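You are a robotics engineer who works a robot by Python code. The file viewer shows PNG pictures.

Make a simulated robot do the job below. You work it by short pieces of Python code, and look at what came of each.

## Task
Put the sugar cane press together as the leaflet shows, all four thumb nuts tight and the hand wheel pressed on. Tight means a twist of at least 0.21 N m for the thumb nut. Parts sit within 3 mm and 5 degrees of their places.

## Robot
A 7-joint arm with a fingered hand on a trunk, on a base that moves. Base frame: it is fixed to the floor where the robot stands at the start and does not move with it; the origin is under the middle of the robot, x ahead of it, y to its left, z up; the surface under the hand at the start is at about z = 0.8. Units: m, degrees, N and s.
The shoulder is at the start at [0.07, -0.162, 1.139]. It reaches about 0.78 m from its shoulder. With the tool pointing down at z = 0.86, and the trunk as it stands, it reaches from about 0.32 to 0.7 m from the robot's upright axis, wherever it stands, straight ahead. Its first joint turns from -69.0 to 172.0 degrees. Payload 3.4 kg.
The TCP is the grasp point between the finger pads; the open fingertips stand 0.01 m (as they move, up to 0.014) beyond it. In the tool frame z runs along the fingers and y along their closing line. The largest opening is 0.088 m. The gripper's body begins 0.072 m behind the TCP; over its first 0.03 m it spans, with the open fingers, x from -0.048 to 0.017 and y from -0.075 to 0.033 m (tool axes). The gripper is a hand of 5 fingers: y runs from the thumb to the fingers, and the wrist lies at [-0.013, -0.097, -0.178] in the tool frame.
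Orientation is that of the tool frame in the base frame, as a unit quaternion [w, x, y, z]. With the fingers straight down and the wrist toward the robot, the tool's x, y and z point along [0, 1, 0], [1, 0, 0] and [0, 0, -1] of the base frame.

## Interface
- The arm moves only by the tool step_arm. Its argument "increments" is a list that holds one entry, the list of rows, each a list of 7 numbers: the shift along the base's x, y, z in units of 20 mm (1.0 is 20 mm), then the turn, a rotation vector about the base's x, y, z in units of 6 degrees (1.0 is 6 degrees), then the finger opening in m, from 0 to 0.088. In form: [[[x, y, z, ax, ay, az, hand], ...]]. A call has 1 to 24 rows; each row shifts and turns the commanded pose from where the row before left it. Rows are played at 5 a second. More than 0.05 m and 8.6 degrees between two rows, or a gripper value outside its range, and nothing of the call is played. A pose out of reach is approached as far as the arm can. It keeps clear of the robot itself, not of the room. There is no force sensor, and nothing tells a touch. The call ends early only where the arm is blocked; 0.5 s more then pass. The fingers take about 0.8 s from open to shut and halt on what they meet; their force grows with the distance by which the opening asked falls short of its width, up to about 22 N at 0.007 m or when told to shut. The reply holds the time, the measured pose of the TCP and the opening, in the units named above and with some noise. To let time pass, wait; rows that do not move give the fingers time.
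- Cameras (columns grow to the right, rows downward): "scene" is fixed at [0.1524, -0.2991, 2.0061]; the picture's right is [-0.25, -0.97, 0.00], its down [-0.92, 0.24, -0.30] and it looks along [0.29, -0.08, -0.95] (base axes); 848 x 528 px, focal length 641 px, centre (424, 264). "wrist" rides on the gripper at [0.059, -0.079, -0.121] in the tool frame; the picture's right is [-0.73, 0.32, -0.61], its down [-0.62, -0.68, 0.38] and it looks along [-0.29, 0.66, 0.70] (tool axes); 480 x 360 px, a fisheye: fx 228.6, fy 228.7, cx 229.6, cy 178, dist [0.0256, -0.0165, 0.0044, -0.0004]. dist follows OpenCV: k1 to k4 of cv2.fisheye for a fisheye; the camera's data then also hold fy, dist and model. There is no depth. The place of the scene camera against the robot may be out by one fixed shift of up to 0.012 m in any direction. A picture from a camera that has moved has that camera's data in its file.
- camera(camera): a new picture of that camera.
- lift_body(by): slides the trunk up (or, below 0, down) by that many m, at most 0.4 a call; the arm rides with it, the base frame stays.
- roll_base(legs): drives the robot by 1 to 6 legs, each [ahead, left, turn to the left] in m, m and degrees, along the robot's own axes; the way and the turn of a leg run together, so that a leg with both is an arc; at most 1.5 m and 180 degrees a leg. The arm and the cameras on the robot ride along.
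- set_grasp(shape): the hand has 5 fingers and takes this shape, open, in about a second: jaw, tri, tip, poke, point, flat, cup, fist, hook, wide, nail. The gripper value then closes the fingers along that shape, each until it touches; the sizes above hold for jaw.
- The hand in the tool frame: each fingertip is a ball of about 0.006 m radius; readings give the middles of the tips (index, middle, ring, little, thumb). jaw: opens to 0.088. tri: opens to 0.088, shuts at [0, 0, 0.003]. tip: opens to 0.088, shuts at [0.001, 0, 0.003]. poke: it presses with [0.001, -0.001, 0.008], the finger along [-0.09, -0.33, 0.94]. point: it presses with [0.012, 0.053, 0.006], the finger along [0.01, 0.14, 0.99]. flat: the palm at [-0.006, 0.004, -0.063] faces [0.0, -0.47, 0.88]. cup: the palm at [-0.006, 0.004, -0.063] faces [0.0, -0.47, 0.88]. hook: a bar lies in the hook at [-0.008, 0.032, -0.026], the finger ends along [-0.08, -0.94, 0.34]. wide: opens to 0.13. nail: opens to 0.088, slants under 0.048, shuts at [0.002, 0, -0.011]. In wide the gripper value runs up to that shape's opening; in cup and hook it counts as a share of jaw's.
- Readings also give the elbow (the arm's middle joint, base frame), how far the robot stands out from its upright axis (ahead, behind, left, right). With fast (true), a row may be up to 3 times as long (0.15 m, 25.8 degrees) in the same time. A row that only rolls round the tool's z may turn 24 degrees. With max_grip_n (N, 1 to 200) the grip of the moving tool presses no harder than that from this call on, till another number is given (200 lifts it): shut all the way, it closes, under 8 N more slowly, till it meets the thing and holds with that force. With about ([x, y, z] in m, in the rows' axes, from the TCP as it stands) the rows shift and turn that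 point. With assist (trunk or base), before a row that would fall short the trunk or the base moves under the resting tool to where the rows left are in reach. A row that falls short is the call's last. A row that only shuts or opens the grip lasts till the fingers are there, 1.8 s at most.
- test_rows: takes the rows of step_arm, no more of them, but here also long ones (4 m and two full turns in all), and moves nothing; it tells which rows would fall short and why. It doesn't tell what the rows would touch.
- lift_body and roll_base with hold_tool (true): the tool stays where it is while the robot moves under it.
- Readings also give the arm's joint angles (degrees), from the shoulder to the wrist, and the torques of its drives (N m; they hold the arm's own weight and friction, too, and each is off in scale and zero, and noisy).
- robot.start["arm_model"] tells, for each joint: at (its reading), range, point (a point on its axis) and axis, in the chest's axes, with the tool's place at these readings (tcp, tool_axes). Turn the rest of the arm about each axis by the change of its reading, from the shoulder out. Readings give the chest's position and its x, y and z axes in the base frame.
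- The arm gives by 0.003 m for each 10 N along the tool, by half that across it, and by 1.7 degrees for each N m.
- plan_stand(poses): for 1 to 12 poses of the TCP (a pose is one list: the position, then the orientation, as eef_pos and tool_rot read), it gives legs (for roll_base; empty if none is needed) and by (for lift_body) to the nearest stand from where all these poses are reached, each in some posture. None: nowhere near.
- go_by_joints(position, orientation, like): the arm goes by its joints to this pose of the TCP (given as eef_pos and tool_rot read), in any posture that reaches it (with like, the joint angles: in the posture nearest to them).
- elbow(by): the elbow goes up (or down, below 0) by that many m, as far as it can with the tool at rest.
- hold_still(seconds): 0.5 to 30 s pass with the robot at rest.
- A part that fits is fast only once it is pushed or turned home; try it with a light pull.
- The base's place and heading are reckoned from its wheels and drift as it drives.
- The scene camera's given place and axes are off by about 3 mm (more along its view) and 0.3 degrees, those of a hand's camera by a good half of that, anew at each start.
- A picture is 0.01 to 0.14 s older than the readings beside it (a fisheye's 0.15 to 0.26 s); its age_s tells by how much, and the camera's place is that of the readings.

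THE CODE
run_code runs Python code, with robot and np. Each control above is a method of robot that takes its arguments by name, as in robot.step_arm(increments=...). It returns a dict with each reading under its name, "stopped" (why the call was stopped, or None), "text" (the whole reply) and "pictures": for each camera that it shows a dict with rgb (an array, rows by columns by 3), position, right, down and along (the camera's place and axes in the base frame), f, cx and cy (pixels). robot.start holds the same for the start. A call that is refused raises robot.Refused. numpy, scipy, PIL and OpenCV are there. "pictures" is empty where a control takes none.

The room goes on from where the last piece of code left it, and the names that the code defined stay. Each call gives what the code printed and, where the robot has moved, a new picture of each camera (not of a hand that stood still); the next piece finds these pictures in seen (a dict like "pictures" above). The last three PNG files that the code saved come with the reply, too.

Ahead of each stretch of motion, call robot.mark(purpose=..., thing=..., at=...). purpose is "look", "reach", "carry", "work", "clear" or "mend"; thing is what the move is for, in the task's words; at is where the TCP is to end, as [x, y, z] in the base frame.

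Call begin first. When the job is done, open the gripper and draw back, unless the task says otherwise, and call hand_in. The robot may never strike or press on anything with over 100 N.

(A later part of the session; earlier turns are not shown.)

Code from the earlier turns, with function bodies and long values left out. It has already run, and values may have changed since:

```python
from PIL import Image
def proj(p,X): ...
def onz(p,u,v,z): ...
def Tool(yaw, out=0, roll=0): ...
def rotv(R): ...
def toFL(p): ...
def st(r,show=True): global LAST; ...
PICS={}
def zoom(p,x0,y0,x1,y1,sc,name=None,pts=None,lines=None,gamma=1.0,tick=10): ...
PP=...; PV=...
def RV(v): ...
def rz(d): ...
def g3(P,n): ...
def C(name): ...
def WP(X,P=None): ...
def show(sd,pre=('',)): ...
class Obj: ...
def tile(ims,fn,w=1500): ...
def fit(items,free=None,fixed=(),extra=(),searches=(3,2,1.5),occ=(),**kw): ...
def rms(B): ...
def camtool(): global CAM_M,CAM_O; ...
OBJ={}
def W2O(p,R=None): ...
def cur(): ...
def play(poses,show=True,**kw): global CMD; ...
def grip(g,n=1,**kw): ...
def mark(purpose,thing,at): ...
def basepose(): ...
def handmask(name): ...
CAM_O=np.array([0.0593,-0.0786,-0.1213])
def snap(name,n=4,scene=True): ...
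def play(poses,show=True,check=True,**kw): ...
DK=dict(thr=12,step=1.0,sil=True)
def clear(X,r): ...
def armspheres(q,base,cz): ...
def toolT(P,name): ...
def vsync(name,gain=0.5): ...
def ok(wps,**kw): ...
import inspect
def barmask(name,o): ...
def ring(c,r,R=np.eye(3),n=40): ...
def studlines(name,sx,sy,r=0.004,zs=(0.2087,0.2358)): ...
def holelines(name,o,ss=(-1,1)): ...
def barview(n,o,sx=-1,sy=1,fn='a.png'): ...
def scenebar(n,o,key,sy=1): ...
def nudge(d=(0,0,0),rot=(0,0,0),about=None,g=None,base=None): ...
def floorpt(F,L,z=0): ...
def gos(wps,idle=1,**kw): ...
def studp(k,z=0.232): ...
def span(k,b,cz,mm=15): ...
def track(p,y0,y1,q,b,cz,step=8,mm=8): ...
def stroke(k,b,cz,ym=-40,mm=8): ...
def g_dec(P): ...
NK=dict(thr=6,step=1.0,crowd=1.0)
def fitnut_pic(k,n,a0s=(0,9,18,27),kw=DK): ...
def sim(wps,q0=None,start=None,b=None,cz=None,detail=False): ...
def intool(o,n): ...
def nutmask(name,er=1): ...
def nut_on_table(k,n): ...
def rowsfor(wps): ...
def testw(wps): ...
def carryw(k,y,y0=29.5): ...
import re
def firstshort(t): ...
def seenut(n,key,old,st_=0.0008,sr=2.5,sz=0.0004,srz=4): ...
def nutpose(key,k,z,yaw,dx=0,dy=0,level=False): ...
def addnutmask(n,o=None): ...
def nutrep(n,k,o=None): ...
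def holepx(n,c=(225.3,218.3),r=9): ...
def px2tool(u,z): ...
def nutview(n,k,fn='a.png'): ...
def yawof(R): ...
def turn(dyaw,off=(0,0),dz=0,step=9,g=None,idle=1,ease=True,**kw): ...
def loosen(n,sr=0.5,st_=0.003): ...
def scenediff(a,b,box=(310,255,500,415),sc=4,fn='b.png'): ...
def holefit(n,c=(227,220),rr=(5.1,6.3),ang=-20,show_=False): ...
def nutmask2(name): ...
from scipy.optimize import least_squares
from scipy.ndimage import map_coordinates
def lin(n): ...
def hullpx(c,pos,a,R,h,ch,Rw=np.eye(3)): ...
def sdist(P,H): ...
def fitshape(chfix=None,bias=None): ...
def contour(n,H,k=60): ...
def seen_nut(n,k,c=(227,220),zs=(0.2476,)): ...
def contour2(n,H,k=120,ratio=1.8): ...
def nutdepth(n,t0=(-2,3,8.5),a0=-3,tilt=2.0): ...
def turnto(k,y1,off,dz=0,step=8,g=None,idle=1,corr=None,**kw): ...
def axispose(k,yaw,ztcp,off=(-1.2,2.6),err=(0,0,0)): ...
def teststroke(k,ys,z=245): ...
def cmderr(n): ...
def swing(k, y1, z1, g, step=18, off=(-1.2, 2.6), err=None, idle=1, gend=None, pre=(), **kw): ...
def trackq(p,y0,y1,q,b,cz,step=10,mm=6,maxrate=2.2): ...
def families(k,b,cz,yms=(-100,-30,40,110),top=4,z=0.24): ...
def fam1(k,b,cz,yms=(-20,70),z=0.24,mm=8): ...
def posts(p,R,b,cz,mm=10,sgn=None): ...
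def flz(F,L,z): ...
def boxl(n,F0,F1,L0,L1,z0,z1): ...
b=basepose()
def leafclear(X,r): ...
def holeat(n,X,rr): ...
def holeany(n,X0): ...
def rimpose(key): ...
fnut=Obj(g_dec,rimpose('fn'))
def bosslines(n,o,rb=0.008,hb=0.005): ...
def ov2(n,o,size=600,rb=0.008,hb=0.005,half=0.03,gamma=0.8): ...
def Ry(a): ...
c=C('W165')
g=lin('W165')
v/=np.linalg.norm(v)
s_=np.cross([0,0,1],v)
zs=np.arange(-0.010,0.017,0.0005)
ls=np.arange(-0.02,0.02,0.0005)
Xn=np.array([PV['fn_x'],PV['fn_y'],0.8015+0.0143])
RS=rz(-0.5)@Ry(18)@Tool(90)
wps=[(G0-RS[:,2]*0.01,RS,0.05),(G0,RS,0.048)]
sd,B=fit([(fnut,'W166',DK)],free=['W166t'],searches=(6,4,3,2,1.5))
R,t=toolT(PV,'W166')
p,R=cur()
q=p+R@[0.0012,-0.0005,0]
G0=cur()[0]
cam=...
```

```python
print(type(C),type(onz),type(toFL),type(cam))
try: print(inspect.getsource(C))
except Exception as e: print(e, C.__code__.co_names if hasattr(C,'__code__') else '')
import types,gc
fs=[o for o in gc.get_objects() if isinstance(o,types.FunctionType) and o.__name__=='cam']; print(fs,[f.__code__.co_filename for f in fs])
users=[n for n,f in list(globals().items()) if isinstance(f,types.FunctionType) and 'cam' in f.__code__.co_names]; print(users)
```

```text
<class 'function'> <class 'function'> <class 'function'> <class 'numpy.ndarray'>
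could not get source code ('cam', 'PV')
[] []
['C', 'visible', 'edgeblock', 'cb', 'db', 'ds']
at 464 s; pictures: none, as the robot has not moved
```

```python
import linecache,dis
ks=[k for k in linecache.cache if k.startswith('code')]; print(len(ks),ks[:5],ks[-3:])
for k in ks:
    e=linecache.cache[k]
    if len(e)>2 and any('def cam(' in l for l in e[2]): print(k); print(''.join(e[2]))
dis.dis(C)
print([ (k,round(float(v),4)) for k,v in PV.items() if re.match(r'^(S|s[tr][xyz]|sc|w|W[tr]|cam|c[tr])',k) and not re.match(r'^(st\d|sb\d|sL|sR|sA|sB|str)',k)][:80])
print(list(PV)[:60]); print(CAM_M,CAM_O); print({k:v for k,v in c.items() if k!='rgb' and k!='mask' and k!='read'})
```

```text
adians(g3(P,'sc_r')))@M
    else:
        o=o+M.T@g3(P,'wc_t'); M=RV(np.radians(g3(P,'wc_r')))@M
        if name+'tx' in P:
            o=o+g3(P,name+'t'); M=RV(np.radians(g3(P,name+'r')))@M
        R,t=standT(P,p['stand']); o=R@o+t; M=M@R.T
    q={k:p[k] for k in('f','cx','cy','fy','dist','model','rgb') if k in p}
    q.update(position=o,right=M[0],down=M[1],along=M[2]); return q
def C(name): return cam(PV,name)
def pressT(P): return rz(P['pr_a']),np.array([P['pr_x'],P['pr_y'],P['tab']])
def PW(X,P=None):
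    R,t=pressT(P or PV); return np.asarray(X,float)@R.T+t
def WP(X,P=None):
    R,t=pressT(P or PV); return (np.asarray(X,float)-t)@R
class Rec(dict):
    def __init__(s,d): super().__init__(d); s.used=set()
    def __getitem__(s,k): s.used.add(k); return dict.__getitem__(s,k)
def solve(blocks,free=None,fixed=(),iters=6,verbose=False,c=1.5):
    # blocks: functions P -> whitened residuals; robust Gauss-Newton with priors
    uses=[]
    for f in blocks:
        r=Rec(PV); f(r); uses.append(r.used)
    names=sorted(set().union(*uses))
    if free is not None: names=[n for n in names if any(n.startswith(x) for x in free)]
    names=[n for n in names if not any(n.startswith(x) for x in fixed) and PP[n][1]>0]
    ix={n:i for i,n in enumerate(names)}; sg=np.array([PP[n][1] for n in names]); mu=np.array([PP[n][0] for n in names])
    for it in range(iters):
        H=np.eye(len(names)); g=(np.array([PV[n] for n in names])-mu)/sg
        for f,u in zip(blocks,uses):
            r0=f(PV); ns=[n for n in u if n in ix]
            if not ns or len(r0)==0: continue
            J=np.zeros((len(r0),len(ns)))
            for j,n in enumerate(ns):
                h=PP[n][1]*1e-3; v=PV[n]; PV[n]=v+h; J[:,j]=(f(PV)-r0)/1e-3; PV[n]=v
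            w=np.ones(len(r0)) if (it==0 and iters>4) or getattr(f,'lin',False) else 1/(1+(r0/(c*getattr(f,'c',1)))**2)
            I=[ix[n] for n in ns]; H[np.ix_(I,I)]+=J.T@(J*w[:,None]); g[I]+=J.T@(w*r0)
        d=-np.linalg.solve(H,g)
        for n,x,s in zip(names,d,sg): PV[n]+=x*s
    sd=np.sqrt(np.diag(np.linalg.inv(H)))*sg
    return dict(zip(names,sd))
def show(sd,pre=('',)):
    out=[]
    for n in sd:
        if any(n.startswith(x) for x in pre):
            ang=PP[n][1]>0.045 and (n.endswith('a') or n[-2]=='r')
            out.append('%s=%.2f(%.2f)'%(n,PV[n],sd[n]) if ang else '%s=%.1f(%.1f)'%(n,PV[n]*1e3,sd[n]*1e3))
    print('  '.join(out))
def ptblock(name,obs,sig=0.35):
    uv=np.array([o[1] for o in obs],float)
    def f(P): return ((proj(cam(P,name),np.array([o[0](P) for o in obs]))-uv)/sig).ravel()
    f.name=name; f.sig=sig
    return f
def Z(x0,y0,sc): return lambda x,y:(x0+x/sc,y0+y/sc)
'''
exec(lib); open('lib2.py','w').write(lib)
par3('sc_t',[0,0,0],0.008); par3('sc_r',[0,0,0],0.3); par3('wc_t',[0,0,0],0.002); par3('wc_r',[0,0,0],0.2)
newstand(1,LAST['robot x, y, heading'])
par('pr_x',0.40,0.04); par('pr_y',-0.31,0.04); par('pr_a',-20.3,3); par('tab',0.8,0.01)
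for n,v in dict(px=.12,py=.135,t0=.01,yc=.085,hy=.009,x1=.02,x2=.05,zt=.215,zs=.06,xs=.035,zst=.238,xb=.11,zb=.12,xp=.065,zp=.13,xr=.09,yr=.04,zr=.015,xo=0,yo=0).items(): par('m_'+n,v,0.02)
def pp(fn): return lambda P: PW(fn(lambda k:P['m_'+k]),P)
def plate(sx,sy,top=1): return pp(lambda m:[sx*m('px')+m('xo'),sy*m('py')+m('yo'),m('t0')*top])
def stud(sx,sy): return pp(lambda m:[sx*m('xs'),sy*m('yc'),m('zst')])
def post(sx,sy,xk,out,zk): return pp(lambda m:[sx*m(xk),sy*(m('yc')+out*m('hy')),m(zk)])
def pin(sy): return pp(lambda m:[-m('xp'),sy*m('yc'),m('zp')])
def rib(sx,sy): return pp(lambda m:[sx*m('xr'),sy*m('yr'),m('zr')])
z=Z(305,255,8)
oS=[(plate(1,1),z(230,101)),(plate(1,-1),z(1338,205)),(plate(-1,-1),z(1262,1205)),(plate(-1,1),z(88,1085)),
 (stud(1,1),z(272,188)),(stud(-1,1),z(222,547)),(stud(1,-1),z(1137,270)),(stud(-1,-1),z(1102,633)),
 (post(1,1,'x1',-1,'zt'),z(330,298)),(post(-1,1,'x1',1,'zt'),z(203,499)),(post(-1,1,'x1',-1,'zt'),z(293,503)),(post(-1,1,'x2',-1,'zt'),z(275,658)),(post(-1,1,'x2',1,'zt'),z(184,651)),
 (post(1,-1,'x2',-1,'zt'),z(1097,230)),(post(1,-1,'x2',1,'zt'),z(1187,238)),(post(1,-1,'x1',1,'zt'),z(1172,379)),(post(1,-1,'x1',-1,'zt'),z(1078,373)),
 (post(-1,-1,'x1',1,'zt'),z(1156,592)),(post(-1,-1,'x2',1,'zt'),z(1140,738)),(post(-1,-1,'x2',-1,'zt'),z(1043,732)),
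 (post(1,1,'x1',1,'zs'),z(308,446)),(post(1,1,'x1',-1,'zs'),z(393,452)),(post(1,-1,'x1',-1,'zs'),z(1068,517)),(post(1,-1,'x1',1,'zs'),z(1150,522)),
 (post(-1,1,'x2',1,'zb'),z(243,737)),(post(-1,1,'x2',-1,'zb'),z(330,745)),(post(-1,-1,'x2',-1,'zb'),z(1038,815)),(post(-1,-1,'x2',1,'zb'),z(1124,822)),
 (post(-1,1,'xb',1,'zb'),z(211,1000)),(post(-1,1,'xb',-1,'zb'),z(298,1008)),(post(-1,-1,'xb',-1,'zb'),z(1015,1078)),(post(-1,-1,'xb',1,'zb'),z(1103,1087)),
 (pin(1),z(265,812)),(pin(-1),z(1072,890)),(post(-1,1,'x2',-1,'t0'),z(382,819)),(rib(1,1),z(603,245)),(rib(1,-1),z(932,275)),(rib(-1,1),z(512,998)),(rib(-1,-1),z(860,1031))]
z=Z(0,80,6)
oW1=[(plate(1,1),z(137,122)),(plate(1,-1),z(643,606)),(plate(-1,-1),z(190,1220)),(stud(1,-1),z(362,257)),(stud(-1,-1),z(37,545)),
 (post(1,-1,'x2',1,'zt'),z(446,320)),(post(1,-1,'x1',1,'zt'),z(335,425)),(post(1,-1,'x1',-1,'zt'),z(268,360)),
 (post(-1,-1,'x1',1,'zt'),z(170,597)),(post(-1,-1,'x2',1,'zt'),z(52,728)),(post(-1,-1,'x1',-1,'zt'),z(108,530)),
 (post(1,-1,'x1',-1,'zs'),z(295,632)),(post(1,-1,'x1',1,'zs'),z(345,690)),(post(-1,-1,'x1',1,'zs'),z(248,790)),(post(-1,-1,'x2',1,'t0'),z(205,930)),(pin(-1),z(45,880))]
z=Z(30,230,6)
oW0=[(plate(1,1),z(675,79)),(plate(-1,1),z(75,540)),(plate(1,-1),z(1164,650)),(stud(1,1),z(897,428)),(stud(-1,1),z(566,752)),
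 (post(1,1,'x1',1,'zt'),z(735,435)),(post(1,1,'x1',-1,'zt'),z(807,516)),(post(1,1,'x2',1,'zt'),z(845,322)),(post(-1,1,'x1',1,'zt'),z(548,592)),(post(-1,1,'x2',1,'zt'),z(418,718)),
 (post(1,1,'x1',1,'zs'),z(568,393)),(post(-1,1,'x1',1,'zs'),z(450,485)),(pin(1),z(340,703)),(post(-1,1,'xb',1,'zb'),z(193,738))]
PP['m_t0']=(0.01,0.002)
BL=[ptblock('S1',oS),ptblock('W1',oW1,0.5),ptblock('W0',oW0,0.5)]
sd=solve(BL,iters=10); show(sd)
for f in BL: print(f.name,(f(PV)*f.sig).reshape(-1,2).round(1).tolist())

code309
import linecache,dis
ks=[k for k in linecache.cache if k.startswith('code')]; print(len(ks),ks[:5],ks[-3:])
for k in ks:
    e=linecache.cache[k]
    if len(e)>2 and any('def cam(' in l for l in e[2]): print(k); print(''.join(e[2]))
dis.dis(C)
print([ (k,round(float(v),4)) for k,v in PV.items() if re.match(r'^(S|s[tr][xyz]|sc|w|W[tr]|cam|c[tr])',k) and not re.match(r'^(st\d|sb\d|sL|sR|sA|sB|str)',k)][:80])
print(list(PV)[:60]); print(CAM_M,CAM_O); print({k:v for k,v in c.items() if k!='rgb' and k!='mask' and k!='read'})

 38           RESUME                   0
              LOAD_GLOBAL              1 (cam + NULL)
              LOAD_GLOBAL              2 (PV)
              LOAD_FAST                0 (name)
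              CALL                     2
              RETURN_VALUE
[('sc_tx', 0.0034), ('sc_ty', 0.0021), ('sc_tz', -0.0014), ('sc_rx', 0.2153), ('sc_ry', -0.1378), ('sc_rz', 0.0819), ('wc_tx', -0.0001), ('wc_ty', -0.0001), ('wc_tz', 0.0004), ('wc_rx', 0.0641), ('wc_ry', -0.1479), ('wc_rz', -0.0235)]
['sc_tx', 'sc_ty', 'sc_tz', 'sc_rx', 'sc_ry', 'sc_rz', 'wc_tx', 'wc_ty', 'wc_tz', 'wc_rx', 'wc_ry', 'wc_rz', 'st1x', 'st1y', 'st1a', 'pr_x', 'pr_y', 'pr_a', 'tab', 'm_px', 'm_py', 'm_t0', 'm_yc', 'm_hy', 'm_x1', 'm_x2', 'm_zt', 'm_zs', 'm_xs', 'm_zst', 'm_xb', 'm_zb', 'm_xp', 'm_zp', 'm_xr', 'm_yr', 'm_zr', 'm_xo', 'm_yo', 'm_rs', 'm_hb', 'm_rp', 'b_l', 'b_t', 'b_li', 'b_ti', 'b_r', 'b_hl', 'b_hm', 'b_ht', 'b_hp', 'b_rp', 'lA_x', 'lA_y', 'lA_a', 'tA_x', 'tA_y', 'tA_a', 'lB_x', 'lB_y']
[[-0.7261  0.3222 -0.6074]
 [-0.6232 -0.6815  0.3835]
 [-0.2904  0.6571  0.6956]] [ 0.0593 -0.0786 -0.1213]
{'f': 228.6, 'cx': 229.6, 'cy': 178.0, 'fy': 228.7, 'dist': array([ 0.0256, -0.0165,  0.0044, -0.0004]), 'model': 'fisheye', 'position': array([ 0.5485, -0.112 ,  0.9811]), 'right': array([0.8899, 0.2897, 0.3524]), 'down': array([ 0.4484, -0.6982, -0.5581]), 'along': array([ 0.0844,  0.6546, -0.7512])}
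at 464 s; pictures: none, as the robot has not moved
```

```python
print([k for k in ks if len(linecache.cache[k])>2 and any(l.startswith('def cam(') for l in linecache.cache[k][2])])
src=open('lib2.py').read(); i=src.index('def cam('); j=src.index('def C(name)'); print(src[i:j]); exec(src[i:j])
c2=C('W165'); print(np.abs(c2['position']-c['position']).max(),np.abs(c2['along']-c['along']).max())
FUN={n:f for n,f in globals().items() if isinstance(f,types.FunctionType)}
def guard():
    bad=[n for n,f in FUN.items() if len(n)>2 and not isinstance(globals().get(n),types.FunctionType)]
    for n in bad: globals()[n]=FUN[n]
    if bad: print('restored',bad)
print([toFL(onz(C('S147'),*u,0.81)).round(3) for u in((140,221),(205,225),(137,240),(204,246))])
print(sorted(n for n in FUN if len(n)<=4))
```

```text
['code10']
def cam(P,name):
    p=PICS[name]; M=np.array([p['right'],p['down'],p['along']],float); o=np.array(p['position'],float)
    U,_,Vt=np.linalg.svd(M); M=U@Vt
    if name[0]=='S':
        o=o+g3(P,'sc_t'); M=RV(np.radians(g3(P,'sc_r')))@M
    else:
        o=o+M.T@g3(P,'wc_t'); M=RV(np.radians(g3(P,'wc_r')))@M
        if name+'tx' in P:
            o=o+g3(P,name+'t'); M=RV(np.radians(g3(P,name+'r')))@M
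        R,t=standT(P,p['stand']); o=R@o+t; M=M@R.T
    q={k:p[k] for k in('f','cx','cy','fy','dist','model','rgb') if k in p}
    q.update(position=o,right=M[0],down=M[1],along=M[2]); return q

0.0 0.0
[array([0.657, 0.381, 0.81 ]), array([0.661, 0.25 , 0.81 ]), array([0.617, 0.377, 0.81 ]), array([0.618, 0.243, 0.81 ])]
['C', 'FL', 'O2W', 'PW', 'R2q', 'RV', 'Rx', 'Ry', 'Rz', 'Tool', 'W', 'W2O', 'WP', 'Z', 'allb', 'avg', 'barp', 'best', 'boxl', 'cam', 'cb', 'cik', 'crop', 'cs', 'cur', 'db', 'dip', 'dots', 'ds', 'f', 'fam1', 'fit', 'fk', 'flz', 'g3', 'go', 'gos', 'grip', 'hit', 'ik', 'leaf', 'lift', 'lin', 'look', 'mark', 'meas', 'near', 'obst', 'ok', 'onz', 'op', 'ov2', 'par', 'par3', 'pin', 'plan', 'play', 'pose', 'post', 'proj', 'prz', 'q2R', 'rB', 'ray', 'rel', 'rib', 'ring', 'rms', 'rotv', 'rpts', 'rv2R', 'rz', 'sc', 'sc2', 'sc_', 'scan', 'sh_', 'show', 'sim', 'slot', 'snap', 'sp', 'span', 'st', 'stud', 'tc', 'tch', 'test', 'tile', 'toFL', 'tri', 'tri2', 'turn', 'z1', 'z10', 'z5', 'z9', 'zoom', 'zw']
at 464 s; pictures: none, as the robot has not moved
```

```python
def wpsdown(F,L,yw,th=-52):
    RE=rz(yw)@Ry(th)@Tool(90); Xe=flz(F,L,0.0135); G1=Xe-RE@np.array([0.0015,0,0.003])
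    return [(G0+[0.004,0,0.04],RS,0.0),((G0+G1)/2+[0,0,0.055],rz(yw/2)@Ry(-15)@Tool(90),0.0),(G1+[0,0,0.035],RE,0.0),(G1+[0,0,0.008],RE,0.0)],G1,RE
for F,L,yw in((0.65,0.18,-15),(0.66,0.18,-25),(0.67,0.19,-25),(0.67,0.17,-30),(0.69,0.18,-30),(0.65,0.19,-20)):
    w2,G1,RE=wpsdown(F,L,yw); q2,i2=sim(w2+[(G1,RE)]); X,r,pts=armspheres(np.radians(q2),b,1.359); cl=[round(clear(X[i:i+1],r[i:i+1])*1e3) for i in range(len(X))]
    print(F,L,yw,q2.round(),i2,'cam',toFL(G1+RE@[0.059,-0.079,-0.121]).round(3),'worst',int(np.argmin(cl)),sorted(cl)[:3],firstshort(testw(w2)))
```

```text
0.65 0.18 -15 [ -7.  37.  -7.  56. -28.  20.  -3.] {'m': 17, 'c': 24, 'e': 0, 'l': 177} cam [0.525 0.089 0.846] worst 32 [27, 35, 35] None
0.66 0.18 -25 [ -7.  31.   1.  59. -45.  12.  10.] {'m': 17, 'c': 27, 'e': 0, 'l': 177} cam [0.521 0.112 0.846] worst 32 [27, 55, 55] None
0.67 0.19 -25 [ -4.  31.   1.  57. -48.  12.  13.] {'m': 17, 'c': 27, 'e': 0, 'l': 172} cam [0.531 0.122 0.846] worst 32 [27, 62, 62] None
0.67 0.17 -30 [ -6.  29.   4.  59. -51.   9.  16.] {'m': 17, 'c': 27, 'e': 0, 'l': 173} cam [0.525 0.115 0.846] worst 32 [27, 61, 61] None
0.69 0.18 -30 [ -0.  29.   4.  52. -53.  11.  16.] {'m': 17, 'c': 27, 'e': 0, 'l': 157} cam [0.545 0.125 0.846] worst 32 [27, 62, 67] None
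0.65 0.19 -20 [ -8.  33.  -2.  60. -40.  14.   6.] {'m': 17, 'c': 27, 'e': 0, 'l': 177} cam [0.517 0.111 0.846] worst 32 [27, 50, 50] None
at 464 s; pictures: scene, wrist
```

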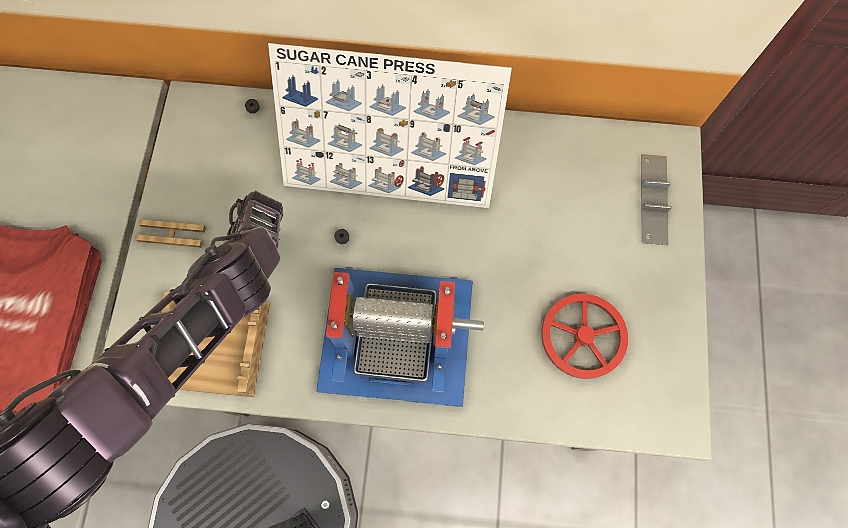

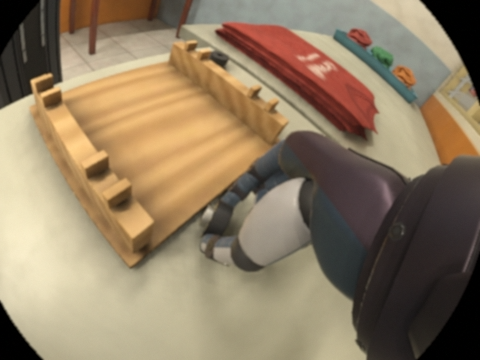

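```python
for y in(-56,-20,16,52): 
    o=posts(flz(0.675,0.175,0.014),Tool(y),b,1.36); print(y,len(o),max(o,key=lambda r:min(r[1],r[2])) if o else '')
w2,G1,RE=wpsdown(0.675,0.175,-25); print(ok(w2),sim(w2+[(G1,RE)]))
mark('mend','thumb nut',G1)
gos(w2,v=0.025,v0=0.006,vend=0.008,w=7)
print(LAST['fingertips'],LAST['gripper_width'])
snap('168',scene=False); tile([zoom(PICS['W167'],180,175,260,265,8,gamma=0.8),zoom(PICS['W168'],180,175,260,265,8,gamma=0.8)],'c.png')
```

```text
-56 22 ([52, 46, -113, 54, 44, -49, 132], 32, 93, [0.49, -0.06, 1.21])
-20 14 ([37, 56, -90, 61, 16, -32, 111], 49, 93, [0.45, -0.11, 1.2])
16 18 ([36, 57, -92, 51, 76, 2, 22], 49, 93, [0.45, -0.12, 1.2])
52 0 
(True, 'every row is in reach') (array([ -3.9175,  32.5509,  -0.1343,  54.4884, -39.8671,  14.0378,   6.6591]), {'m': 17, 'c': 27, 'e': 0, 'l': 165})
t 467.5 stop None pos [0.6938, -0.0818, 0.8237] q [0.427, 0.202, 0.876, -0.097] w 0.0243 
  j [-6.4, 34.0, -1.3, 59.3, -40.8, 11.4, 10.0] tau [3.9, 8.03, 3.27, 2.9, 0.04, 0.1, 0.01] elb [0.3188, -0.1081, 1.1008] base [0.1235, 0.1691, 23.4] cz 1.3592
  rows 15 err mm [-1.9  0.6 -2.5] deg [ 0.16 -0.01  0.33]
[[0.0004, 0.0171, 0.003], [-0.0068, -0.0015, -0.0495], [-0.0209, -0.0041, -0.0551], [-0.0312, -0.005, -0.0587], [-0.0005, -0.0178, 0.0022]] 0.0243
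at 468 s; pictures: scene, wrist, c.png
```

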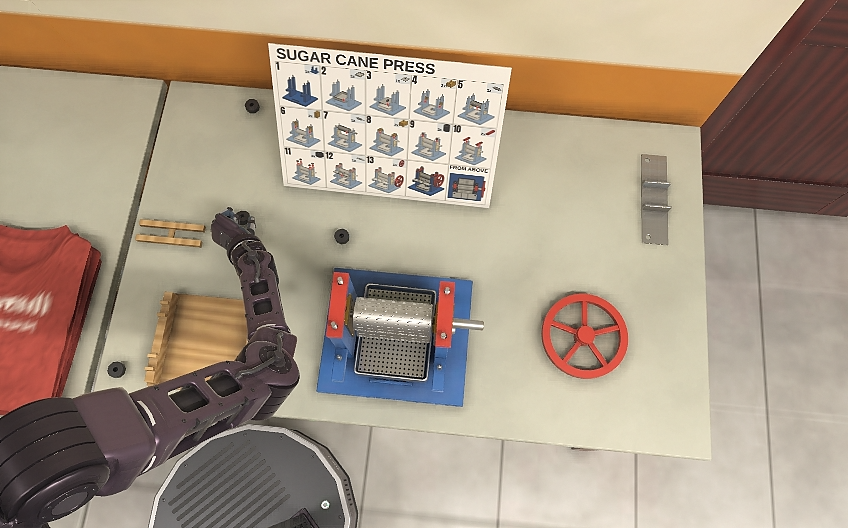

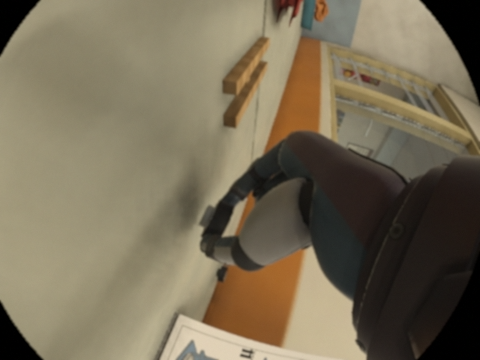

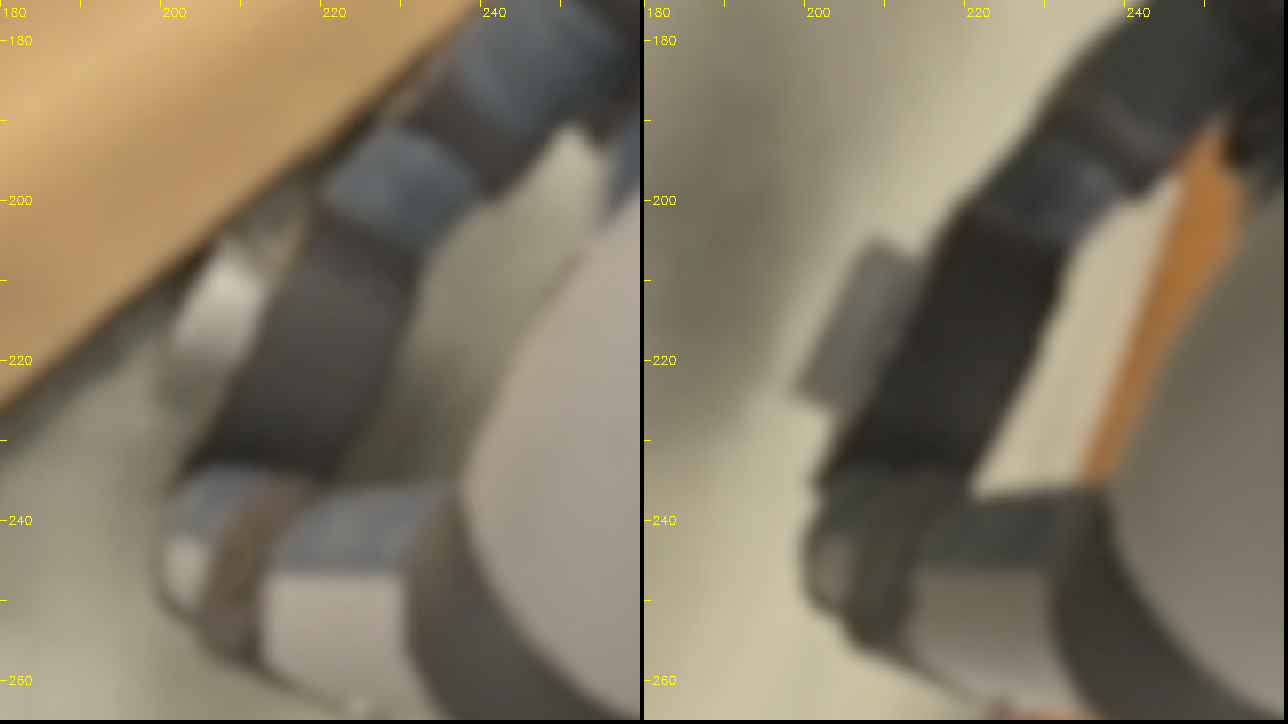

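```python
p,R=cur()
gos([(p+[0,0,-0.0075],R,0.0)],v=0.004,v0=0.004)
grip(0.046,n=2,max_grip_n=200)
snap('169'); u=proj(C('S169'),flz(0.675,0.175,0.016))
tile([zoom(PICS['W169'],170,175,260,275,7,gamma=0.8),zoom(PICS['S169'],u[0]-20,u[1]-20,u[0]+20,u[1]+20,16,gamma=0.7)],'c.png')
```

```text
t 468.2 stop None pos [0.6946, -0.0826, 0.8196] q [0.427, 0.202, 0.876, -0.097] w 0.0243 
  j [-5.1, 32.5, 0.0, 56.6, -41.2, 13.2, 8.1] tau [4.24, 7.85, 3.15, 2.75, 0.06, 0.17, -0.02] elb [0.3222, -0.102, 1.0989] base [0.1234, 0.1692, 23.4] cz 1.3594
  rows 3 err mm [-1.1 -0.2  0.9] deg [ 0.16 -0.01  0.33]
t 469.9 stop None pos [0.6943, -0.0827, 0.8195] q [0.427, 0.203, 0.876, -0.098] w 0.0456 
  j [-5.2, 32.6, 0.0, 56.7, -41.2, 13.1, 8.1] tau [4.04, 7.79, 3.03, 2.59, 0.04, 0.16, 0.03] elb [0.3222, -0.102, 1.0989] base [0.1235, 0.1692, 23.4] cz 1.3594
  rows 2 err mm [-1.4 -0.3  0.8] deg [0.11 0.   0.18]
at 470 s; pictures: scene, wrist, c.png
```

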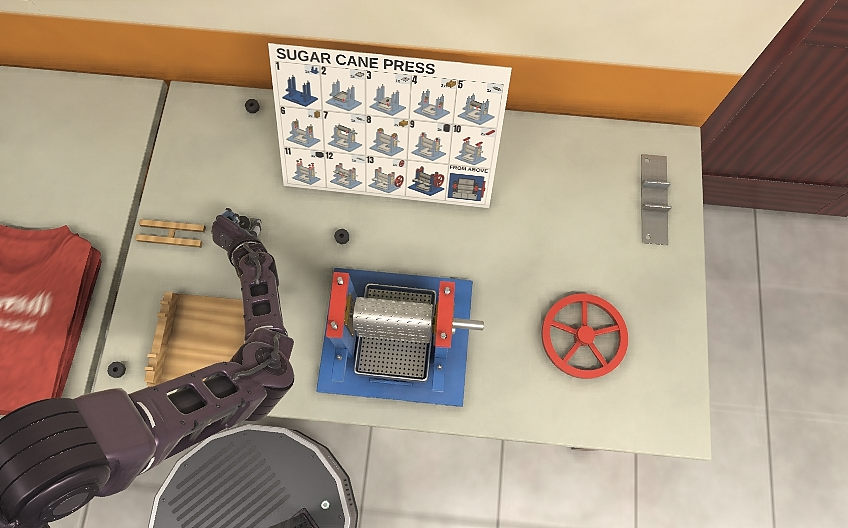

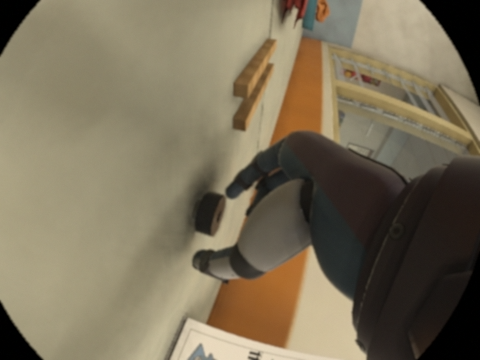

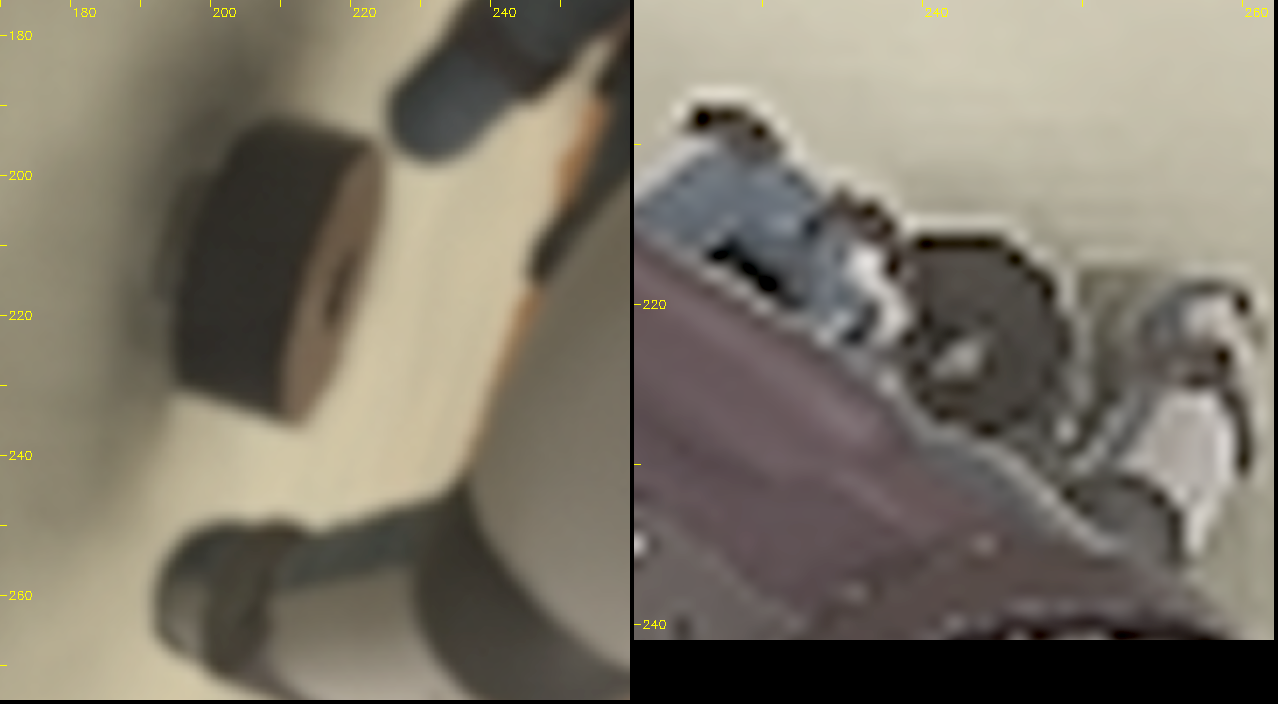

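```python
BH=0.0048
def nutontable(key,x,y,a,s=0.004,sa=10):
    for n_,v,s_ in(('_x',x,s),('_y',y,s),('_a',a,sa)): PV[key+n_]=v; PP[key+n_]=(v,s_)
    return Obj(g_dec,lambda P,name=None:(rz(P[key+'_a']),np.array([P[key+'_x'],P[key+'_y'],P['tab']-0.0007+BH])))
Xs=onz(C('S169'),242.3,222.5,0.817); print(Xs,toFL(Xs))
loosen('169',0.08,0.002); handmask('W169'); PICS['W169']['mask'][180:242,180:226]=False
best=None
for a0 in(0,9,18,27):
    o=nutontable('nE',Xs[0],Xs[1],a0,0.002); PV['W169tx']=PV['W169ty']=PV['W169tz']=0
    sd,B=fit([(o,'W169',NK)],free=['nE_','W169t'],searches=(7,4,2,1.5)); r=B[0](PV); print(a0,round(PV['nE_a'],1),round(PV['nE_x'],4),round(PV['nE_y'],4),(g3(PV,'W169t')*1e3).round(1),len(r),np.sqrt(np.mean(r**2)).round(2))
    if best is None or np.mean(r**2)<best[0]: best=(np.mean(r**2),{k:PV[k] for k in PV if k.startswith(('nE_','W169t'))})
PV.update(best[1]); OBJ['nEd']=o
tile([ov2('W169',o,size=700),ov2('S169',o,size=700)],'c.png')
```

```text
[ 0.6905 -0.0677  0.817 ] [0.6715 0.1749 0.817 ]
0 19.1 0.6884 -0.0673 [ 2.2 -0.5 -0. ] 80 0.86
9 19.5 0.6887 -0.0672 [ 1.8 -0.5  1.8] 131 0.71
18 19.5 0.6887 -0.0673 [ 1.8 -0.5  1.9] 146 0.24
27 52.4 0.6885 -0.0673 [ 2.  -0.5 -0.2] 42 0.59
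at 470 s; pictures: c.png
```

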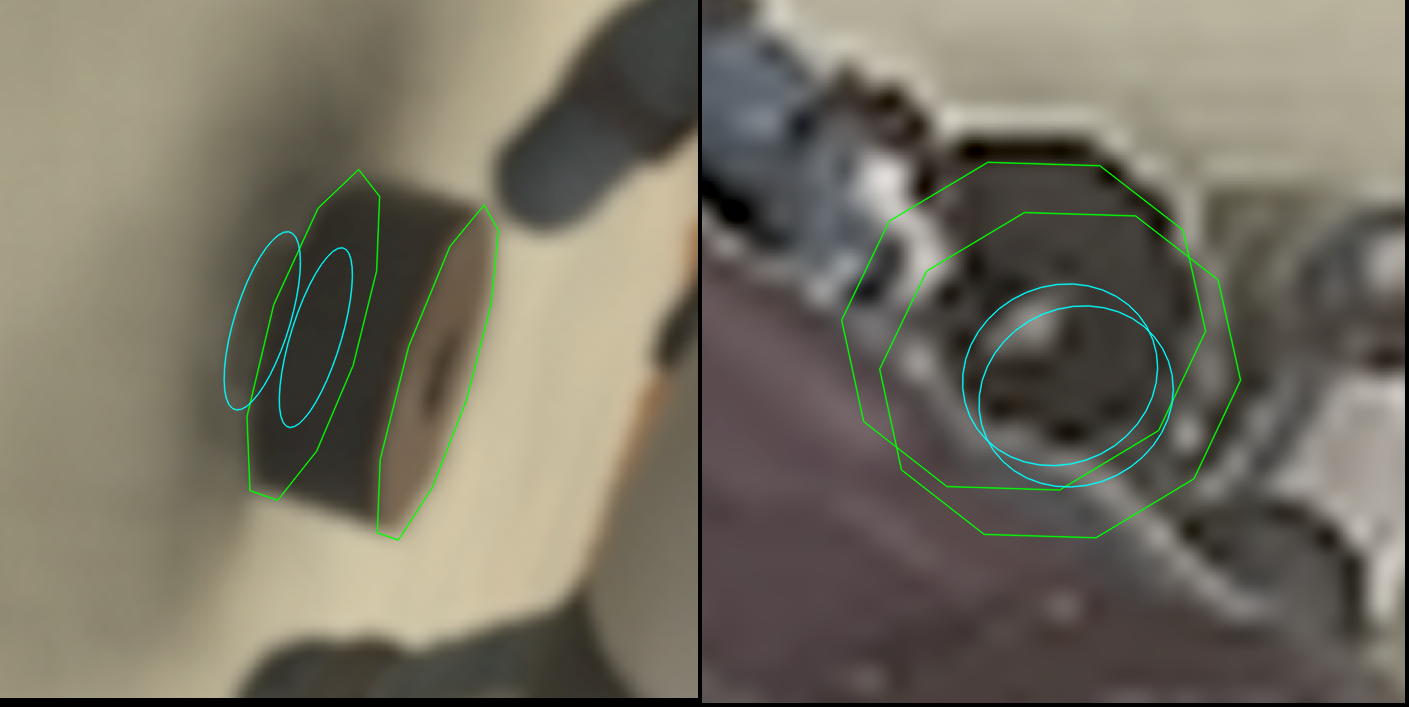

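```python
PV['nE_x'],PV['nE_y']=0.6915,-0.0672
p,R=cur(); XE=np.array([PV['nE_x'],PV['nE_y'],0.8142])
for y in(19.5,-16.5):
    w1=[(p+[0,0,0.035],R,0.05),(XE+[0,0,0.06],RV(rotv(Tool(y)@R.T)*0.6)@R,0.05),(XE+[0,0,0.05],Tool(y),0.05)]
    q1,i1=sim(w1); q2,i2=sim([(XE,Tool(y))],q1); print(y,q1.round(),i1,q2.round(),i2,firstshort(testw(w1+[(XE,Tool(y))])))
b=basepose()
for k in('LF','LB'):
    r=fam1(k,b,1.36,z=0.242); print(k,r)
    tr=trackq(studp(k,0.242),r[2],r[1],r[3],b,1.36,step=15,mm=2)
    for y,q in tr[::2]: print('   ',y,q.round().astype(int))
```

```text
19.5 [ 35.  67. -84.  67.  50.  -5.  42.] {'m': 56, 'c': 32, 'e': 0, 'l': 158} [ 38.  57. -97.  50.  53.   5.  45.] {'m': 48, 'c': 92, 'e': 0, 'l': 133} None
-16.5 [  0.  41.  -6.  76.  14. -48.  50.] {'m': 33, 'c': 35, 'e': 0, 'l': 176} [  5.  37.  -9.  62.  11. -38.  49.] {'m': 38, 'c': 73, 'e': 0, 'l': 154} None
LF (285, -35, 250, [-30, 123, -54, 134, -131, 47, 18], [25, 121, -114, 136, 153, 50, -19])
    250 [ -30  123  -54  134 -131   47   18]
    220.0 [-32 125 -50 123 -90  39   8]
    190.0 [-25 120 -54 112 -57  46  -1]
    160.0 [-16 116 -63 102 -34  53  -1]
    130.0 [ -9 114 -74  96 -12  56   3]
    100.0 [ -1 114 -88  95  11  55   7]
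    70.0 [   6  115 -101  100   34   51    9]
    40.0 [  16  118 -111  109   59   44    8]
    10.0 [  28  123 -120  120   92   35   -3]
    -20.0 [  28  123 -118  131  135   42  -20]
LB (315, -35, 280, [-33, 125, -55, 127, -154, 43, 10], [-6, 119, -84, 126, 155, 43, -3])
    280 [ -33  125  -55  127 -154   43   10]
    250.0 [ -44  131  -45  119 -112   31    5]
    220.0 [-43 128 -42 107 -65  38 -16]
    190.0 [-38 120 -41  94 -43  54 -15]
    160.0 [-34 114 -45  83 -26  65  -7]
    130.0 [-28 111 -54  77  -7  69   3]
    100.0 [-22 110 -67  78  15  66  12]
    70.0 [-16 112 -80  85  38  60  17]
    40.0 [ -9 114 -89  97  63  51  19]
    10.0 [ -1 117 -95 110  93  41  12]
    -20.0 [  0 119 -91 122 136  40  -2]
at 470 s; pictures: scene, wrist
```

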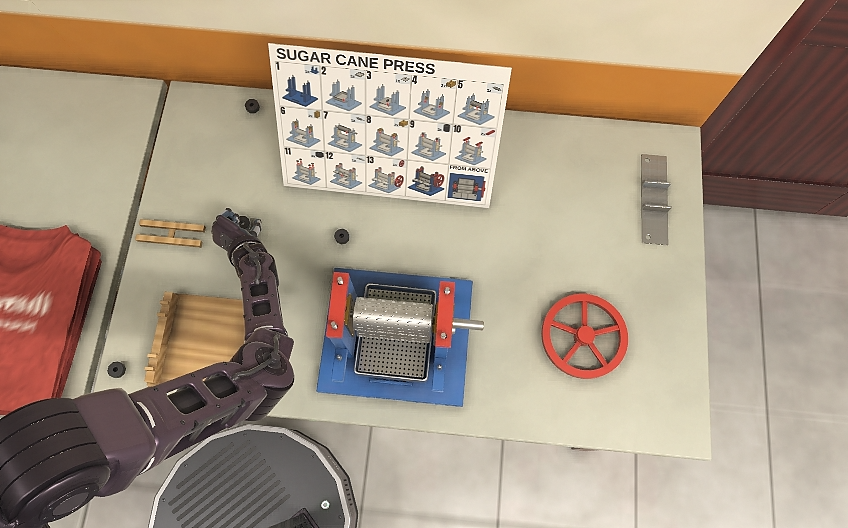

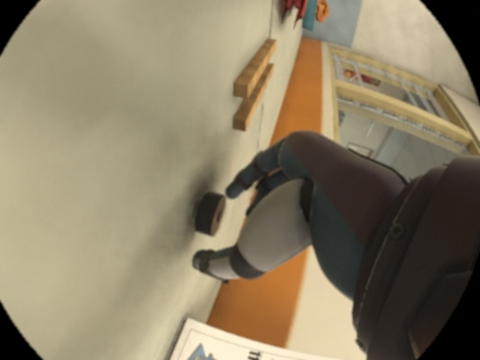

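```python
y=-16.5; mark('mend','thumb nut',XE)
w1=[(p+[0,0,0.035],R,0.055),(XE+[0,0,0.06],RV(rotv(Tool(y)@R.T)*0.6)@R,0.07),(XE+[0,0,0.05],Tool(y),0.085)]
gos(w1,v=0.025,v0=0.008,w=8,idle=0)
r=st(robot.set_grasp(shape='tri')); CMD[2]=0.088
snap('170'); loosen('170',0.08,0.002); handmask('W170')
def find_nut(o,key,n,fixcam=False):
    name='W'+n; loosen(n,0.08,0.002); PP[name+'tz']=(0,0.0012)
    sd,B=fit([(o,name,NK)],free=[name+'t',key+'_a']+([key+'_x',key+'_y'] if fixcam else []),searches=(8,5,3,2,1.5)); show(sd,(name+'t',key)); rms(B); return intool(o,name)
sd,B=fit([(OBJ['nEd'],'S170',DK)],free=['nE_x','nE_y'],searches=(3,2)) if False else (None,None)
find_nut(OBJ['nEd'],'nE','170')
tile([ov2('W170',OBJ['nEd'],size=700)],'c.png')
```

```text
t 473.4 stop None pos [0.6931, -0.081, 0.8631] q [0.0, 0.808, 0.589, 0.001] w 0.0796 
  j [-1.0, 39.8, -3.7, 77.6, 12.8, -49.2, 49.1] tau [5.01, 8.77, 3.92, 3.09, -0.4, 0.28, 0.02] elb [0.3512, -0.1196, 1.1167] base [0.1235, 0.1692, 23.4] cz 1.3594
  rows 14 err mm [-1.5  0.4 -1.1] deg [ 0.07 -0.09 -0.09]
t 474.3 stop None pos [0.693, -0.0807, 0.8633] q [0.0, 0.808, 0.589, 0.001] w 0.0837 
  j [-1.0, 39.8, -3.7, 77.8, 12.7, -49.3, 49.1] tau [5.59, 8.89, 3.87, 2.9, -0.36, 0.28, 0.0] elb [0.3522, -0.1188, 1.119] base [0.1235, 0.1692, 23.4] cz 1.3594
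W170tx=4.5(0.3)  W170ty=-1.3(0.4)  W170tz=-0.7(0.8)  nE_a=21.11(1.79)
W170:96/0.15
in tool [ 0.8 -2.5 56.8] tilt [-0.   0.1] flat at 1.6
at 474 s; pictures: scene, wrist, c.png
```

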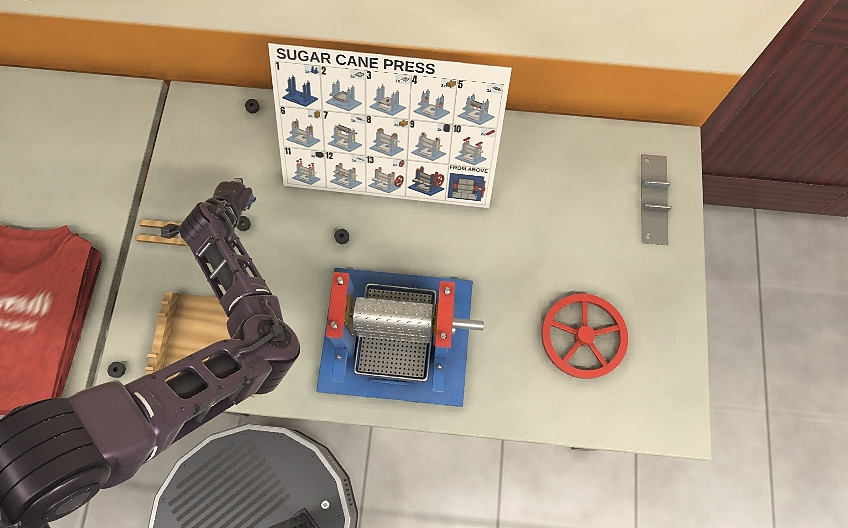

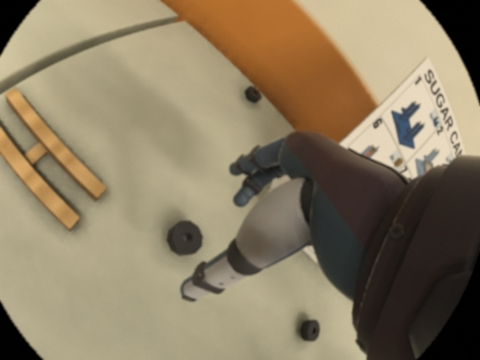

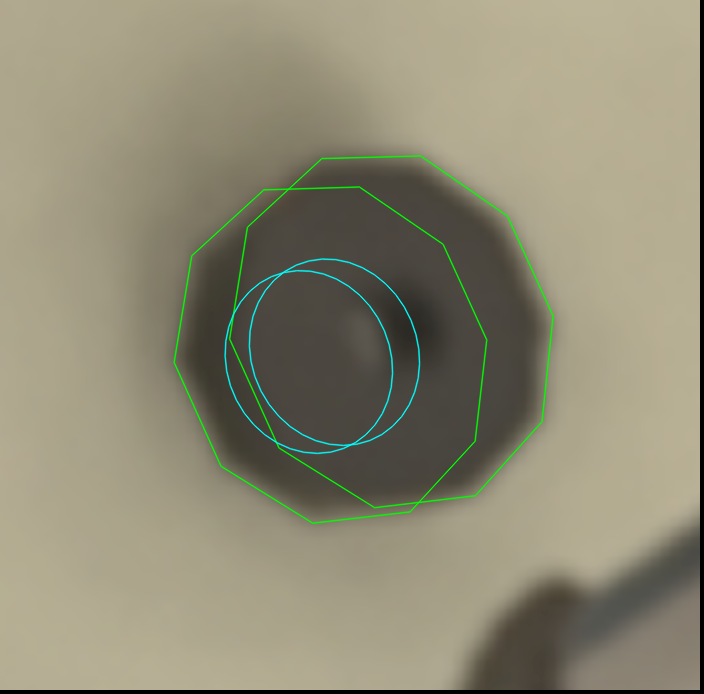

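```python
vsync('W170',0.9)
y=-15.5; tgt=np.array([PV['nE_x'],PV['nE_y'],PV['tab']-0.0007+BH+0.0084])-Tool(y)[:,1]*0.0003
wps=[(tgt+[0,0,0.016],Tool(y),0.05),(tgt,Tool(y),0.044)]
print(ok(wps)); gos(wps,v=0.014,v0=0.008,vend=0.004)
snap('171',scene=False); nutmask('W171'); find_nut(OBJ['nEd'],'nE','171'); print(LAST['fingertips'])
tile([ov2('W171',OBJ['nEd'],size=700,half=0.035)],'c.png')
```

```text
vsync mm [ 2.  -1.4 -1.6] deg [-0.05 -0.12 -0.02]
(True, 'every row is in reach')
t 476.0 stop None pos [0.6903, -0.0776, 0.8142] q [0.0, 0.803, 0.596, 0.001] w 0.043 
  j [3.1, 35.3, -6.2, 64.4, 10.1, -39.1, 47.2] tau [5.43, 8.37, 3.48, 2.99, -0.3, 0.23, 0.01] elb [0.3627, -0.0966, 1.1096] base [0.1235, 0.1692, 23.4] cz 1.3594
  rows 6 err mm [-4.   3.7  0. ] deg [ 0.07 -0.09 -0.11]
W171tx=2.5(0.4)  W171ty=-0.9(0.4)  W171tz=0.5(0.7)  nE_a=17.72(1.98)
W171:59/0.26
in tool [-1.2  0.8  9.1] tilt [ 0.1 -0.1] flat at -2.6
[[0.0067, 0.0273, 0.0033], [-0.0082, 0.0282, 0.0032], [-0.0213, -0.0059, -0.0467], [-0.0311, -0.0067, -0.0519], [-0.0001, -0.0289, 0.0017]]
at 476 s; pictures: scene, wrist, c.png
```

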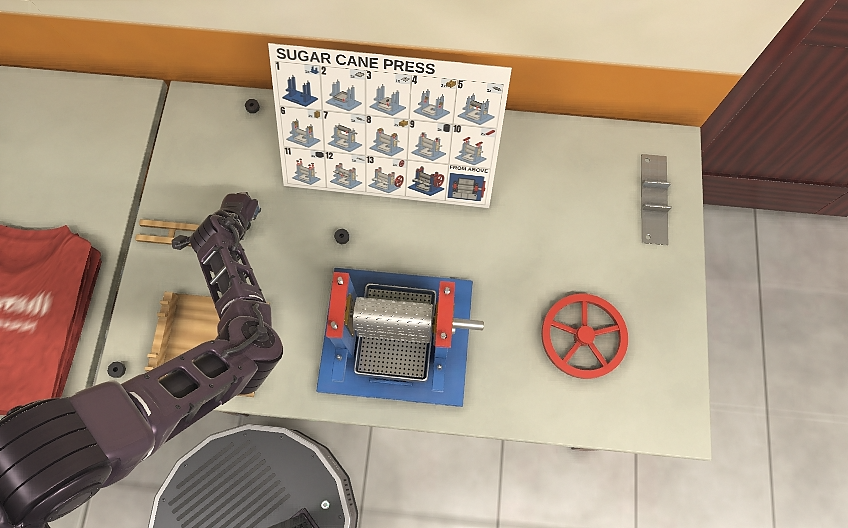

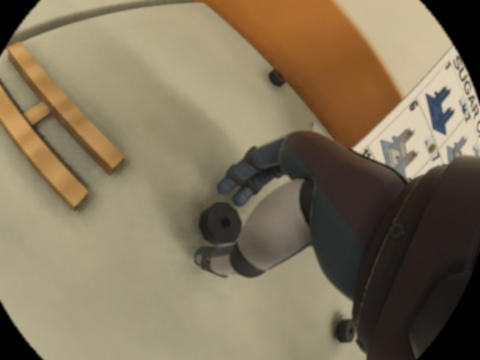

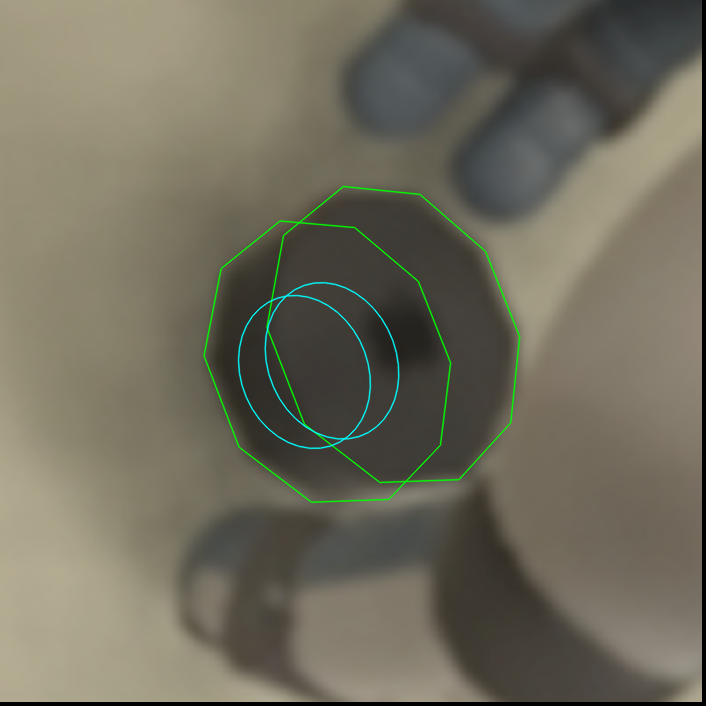

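```python
r=grip(0.0,n=4,max_grip_n=12)
print(LAST['fingertips'],LAST['gripper_width'])
def nutdepth(n,t0=(-1,1,9),a0=-3,tilt=2.0,zfix=None,sz=5):
    name='W'+n; c=C(name); R,t=toolT(PV,name); u,s=holefit(n,(226,221)); M0=R@np.array([[0,1,0],[1,0,0],[0,0,-1.]])
    x0=np.array([*t0,a0,0,0.]); x=x0.copy()
    def geo(x):
        Rw=M0@RV(np.radians([x[4],x[5],0])); pos=R@(x[:3]*1e-3)+t; return hullpx(c,pos,x[3],0.0149,0.0112,0.0002,Rw),proj(c,pos+Rw@[0,0,0.0112]),Rw
    for it in range(4):
        P=contour2(name,geo(x)[0])
        def f(x): H,h,_=geo(x); return np.r_[sdist(P,H)+0.09,(h-u)*2,(x[4:]-x0[4:])/tilt*0.3,(x[3]-a0)*0.02,(x[2]-x0[2])/sz*0.4]
        r=least_squares(f,x,loss='soft_l1',f_scale=0.3); x=r.x
    sd=np.sqrt(np.diag(np.linalg.pinv(r.jac.T@r.jac)))*0.4; H,_,Rw=geo(x); Xb=R@(x[:3]*1e-3)+t-Rw[:,2]*BH
    print(n,'in hand',x.round(1),'sd z',sd[2].round(1),len(P),'rms',np.sqrt(np.mean(r.fun**2)).round(2),'boss bottom',(WP(Xb)*1e3).round(1)); NUT[n]=x
    return zoom(PICS[name],192,192,250,250,9,lines=[np.vstack([H,H[:1]])],pts=P,gamma=0.6,tick=0)
NUT={}
snap('172',scene=False); loosen('172',0.08,0.002)
for a in'xyz': PV['W172t'+a]=PV['W171t'+a]
im=nutdepth('172'); u,s=holefit('172',(226,221)); print(u,s,(px2tool(u,-0.0021)*1e3).round(1)); tile([im],'c.png')
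```

```text
t 478.3 stop None pos [0.6903, -0.0777, 0.8142] q [0.0, 0.803, 0.596, 0.001] w 0.0213 
  j [3.0, 35.3, -6.2, 64.4, 10.1, -39.2, 47.2] tau [5.86, 8.17, 3.46, 2.85, -0.27, 0.3, 0.01] elb [0.3627, -0.0966, 1.1096] base [0.1235, 0.1692, 23.4] cz 1.3594
  rows 4 err mm [-4.   3.6  0. ] deg [ 0.07 -0.09 -0.11]
[[0.0076, 0.0151, 0.0024], [-0.0071, 0.0168, 0.0025], [-0.0208, -0.0066, -0.0535], [-0.0304, -0.0058, -0.0577], [-0.0002, -0.0179, 0.0022]] 0.0213
172 in hand [-0.2 -1.4  5.2 -4.3 -1.   2.2] sd z 0.9 58 rms 0.3 boss bottom [190.9 329.1   3.2]
[226.  221.6] 0.83 [-2.1  1.2 -2.1]
at 478 s; pictures: scene, wrist, c.png
```

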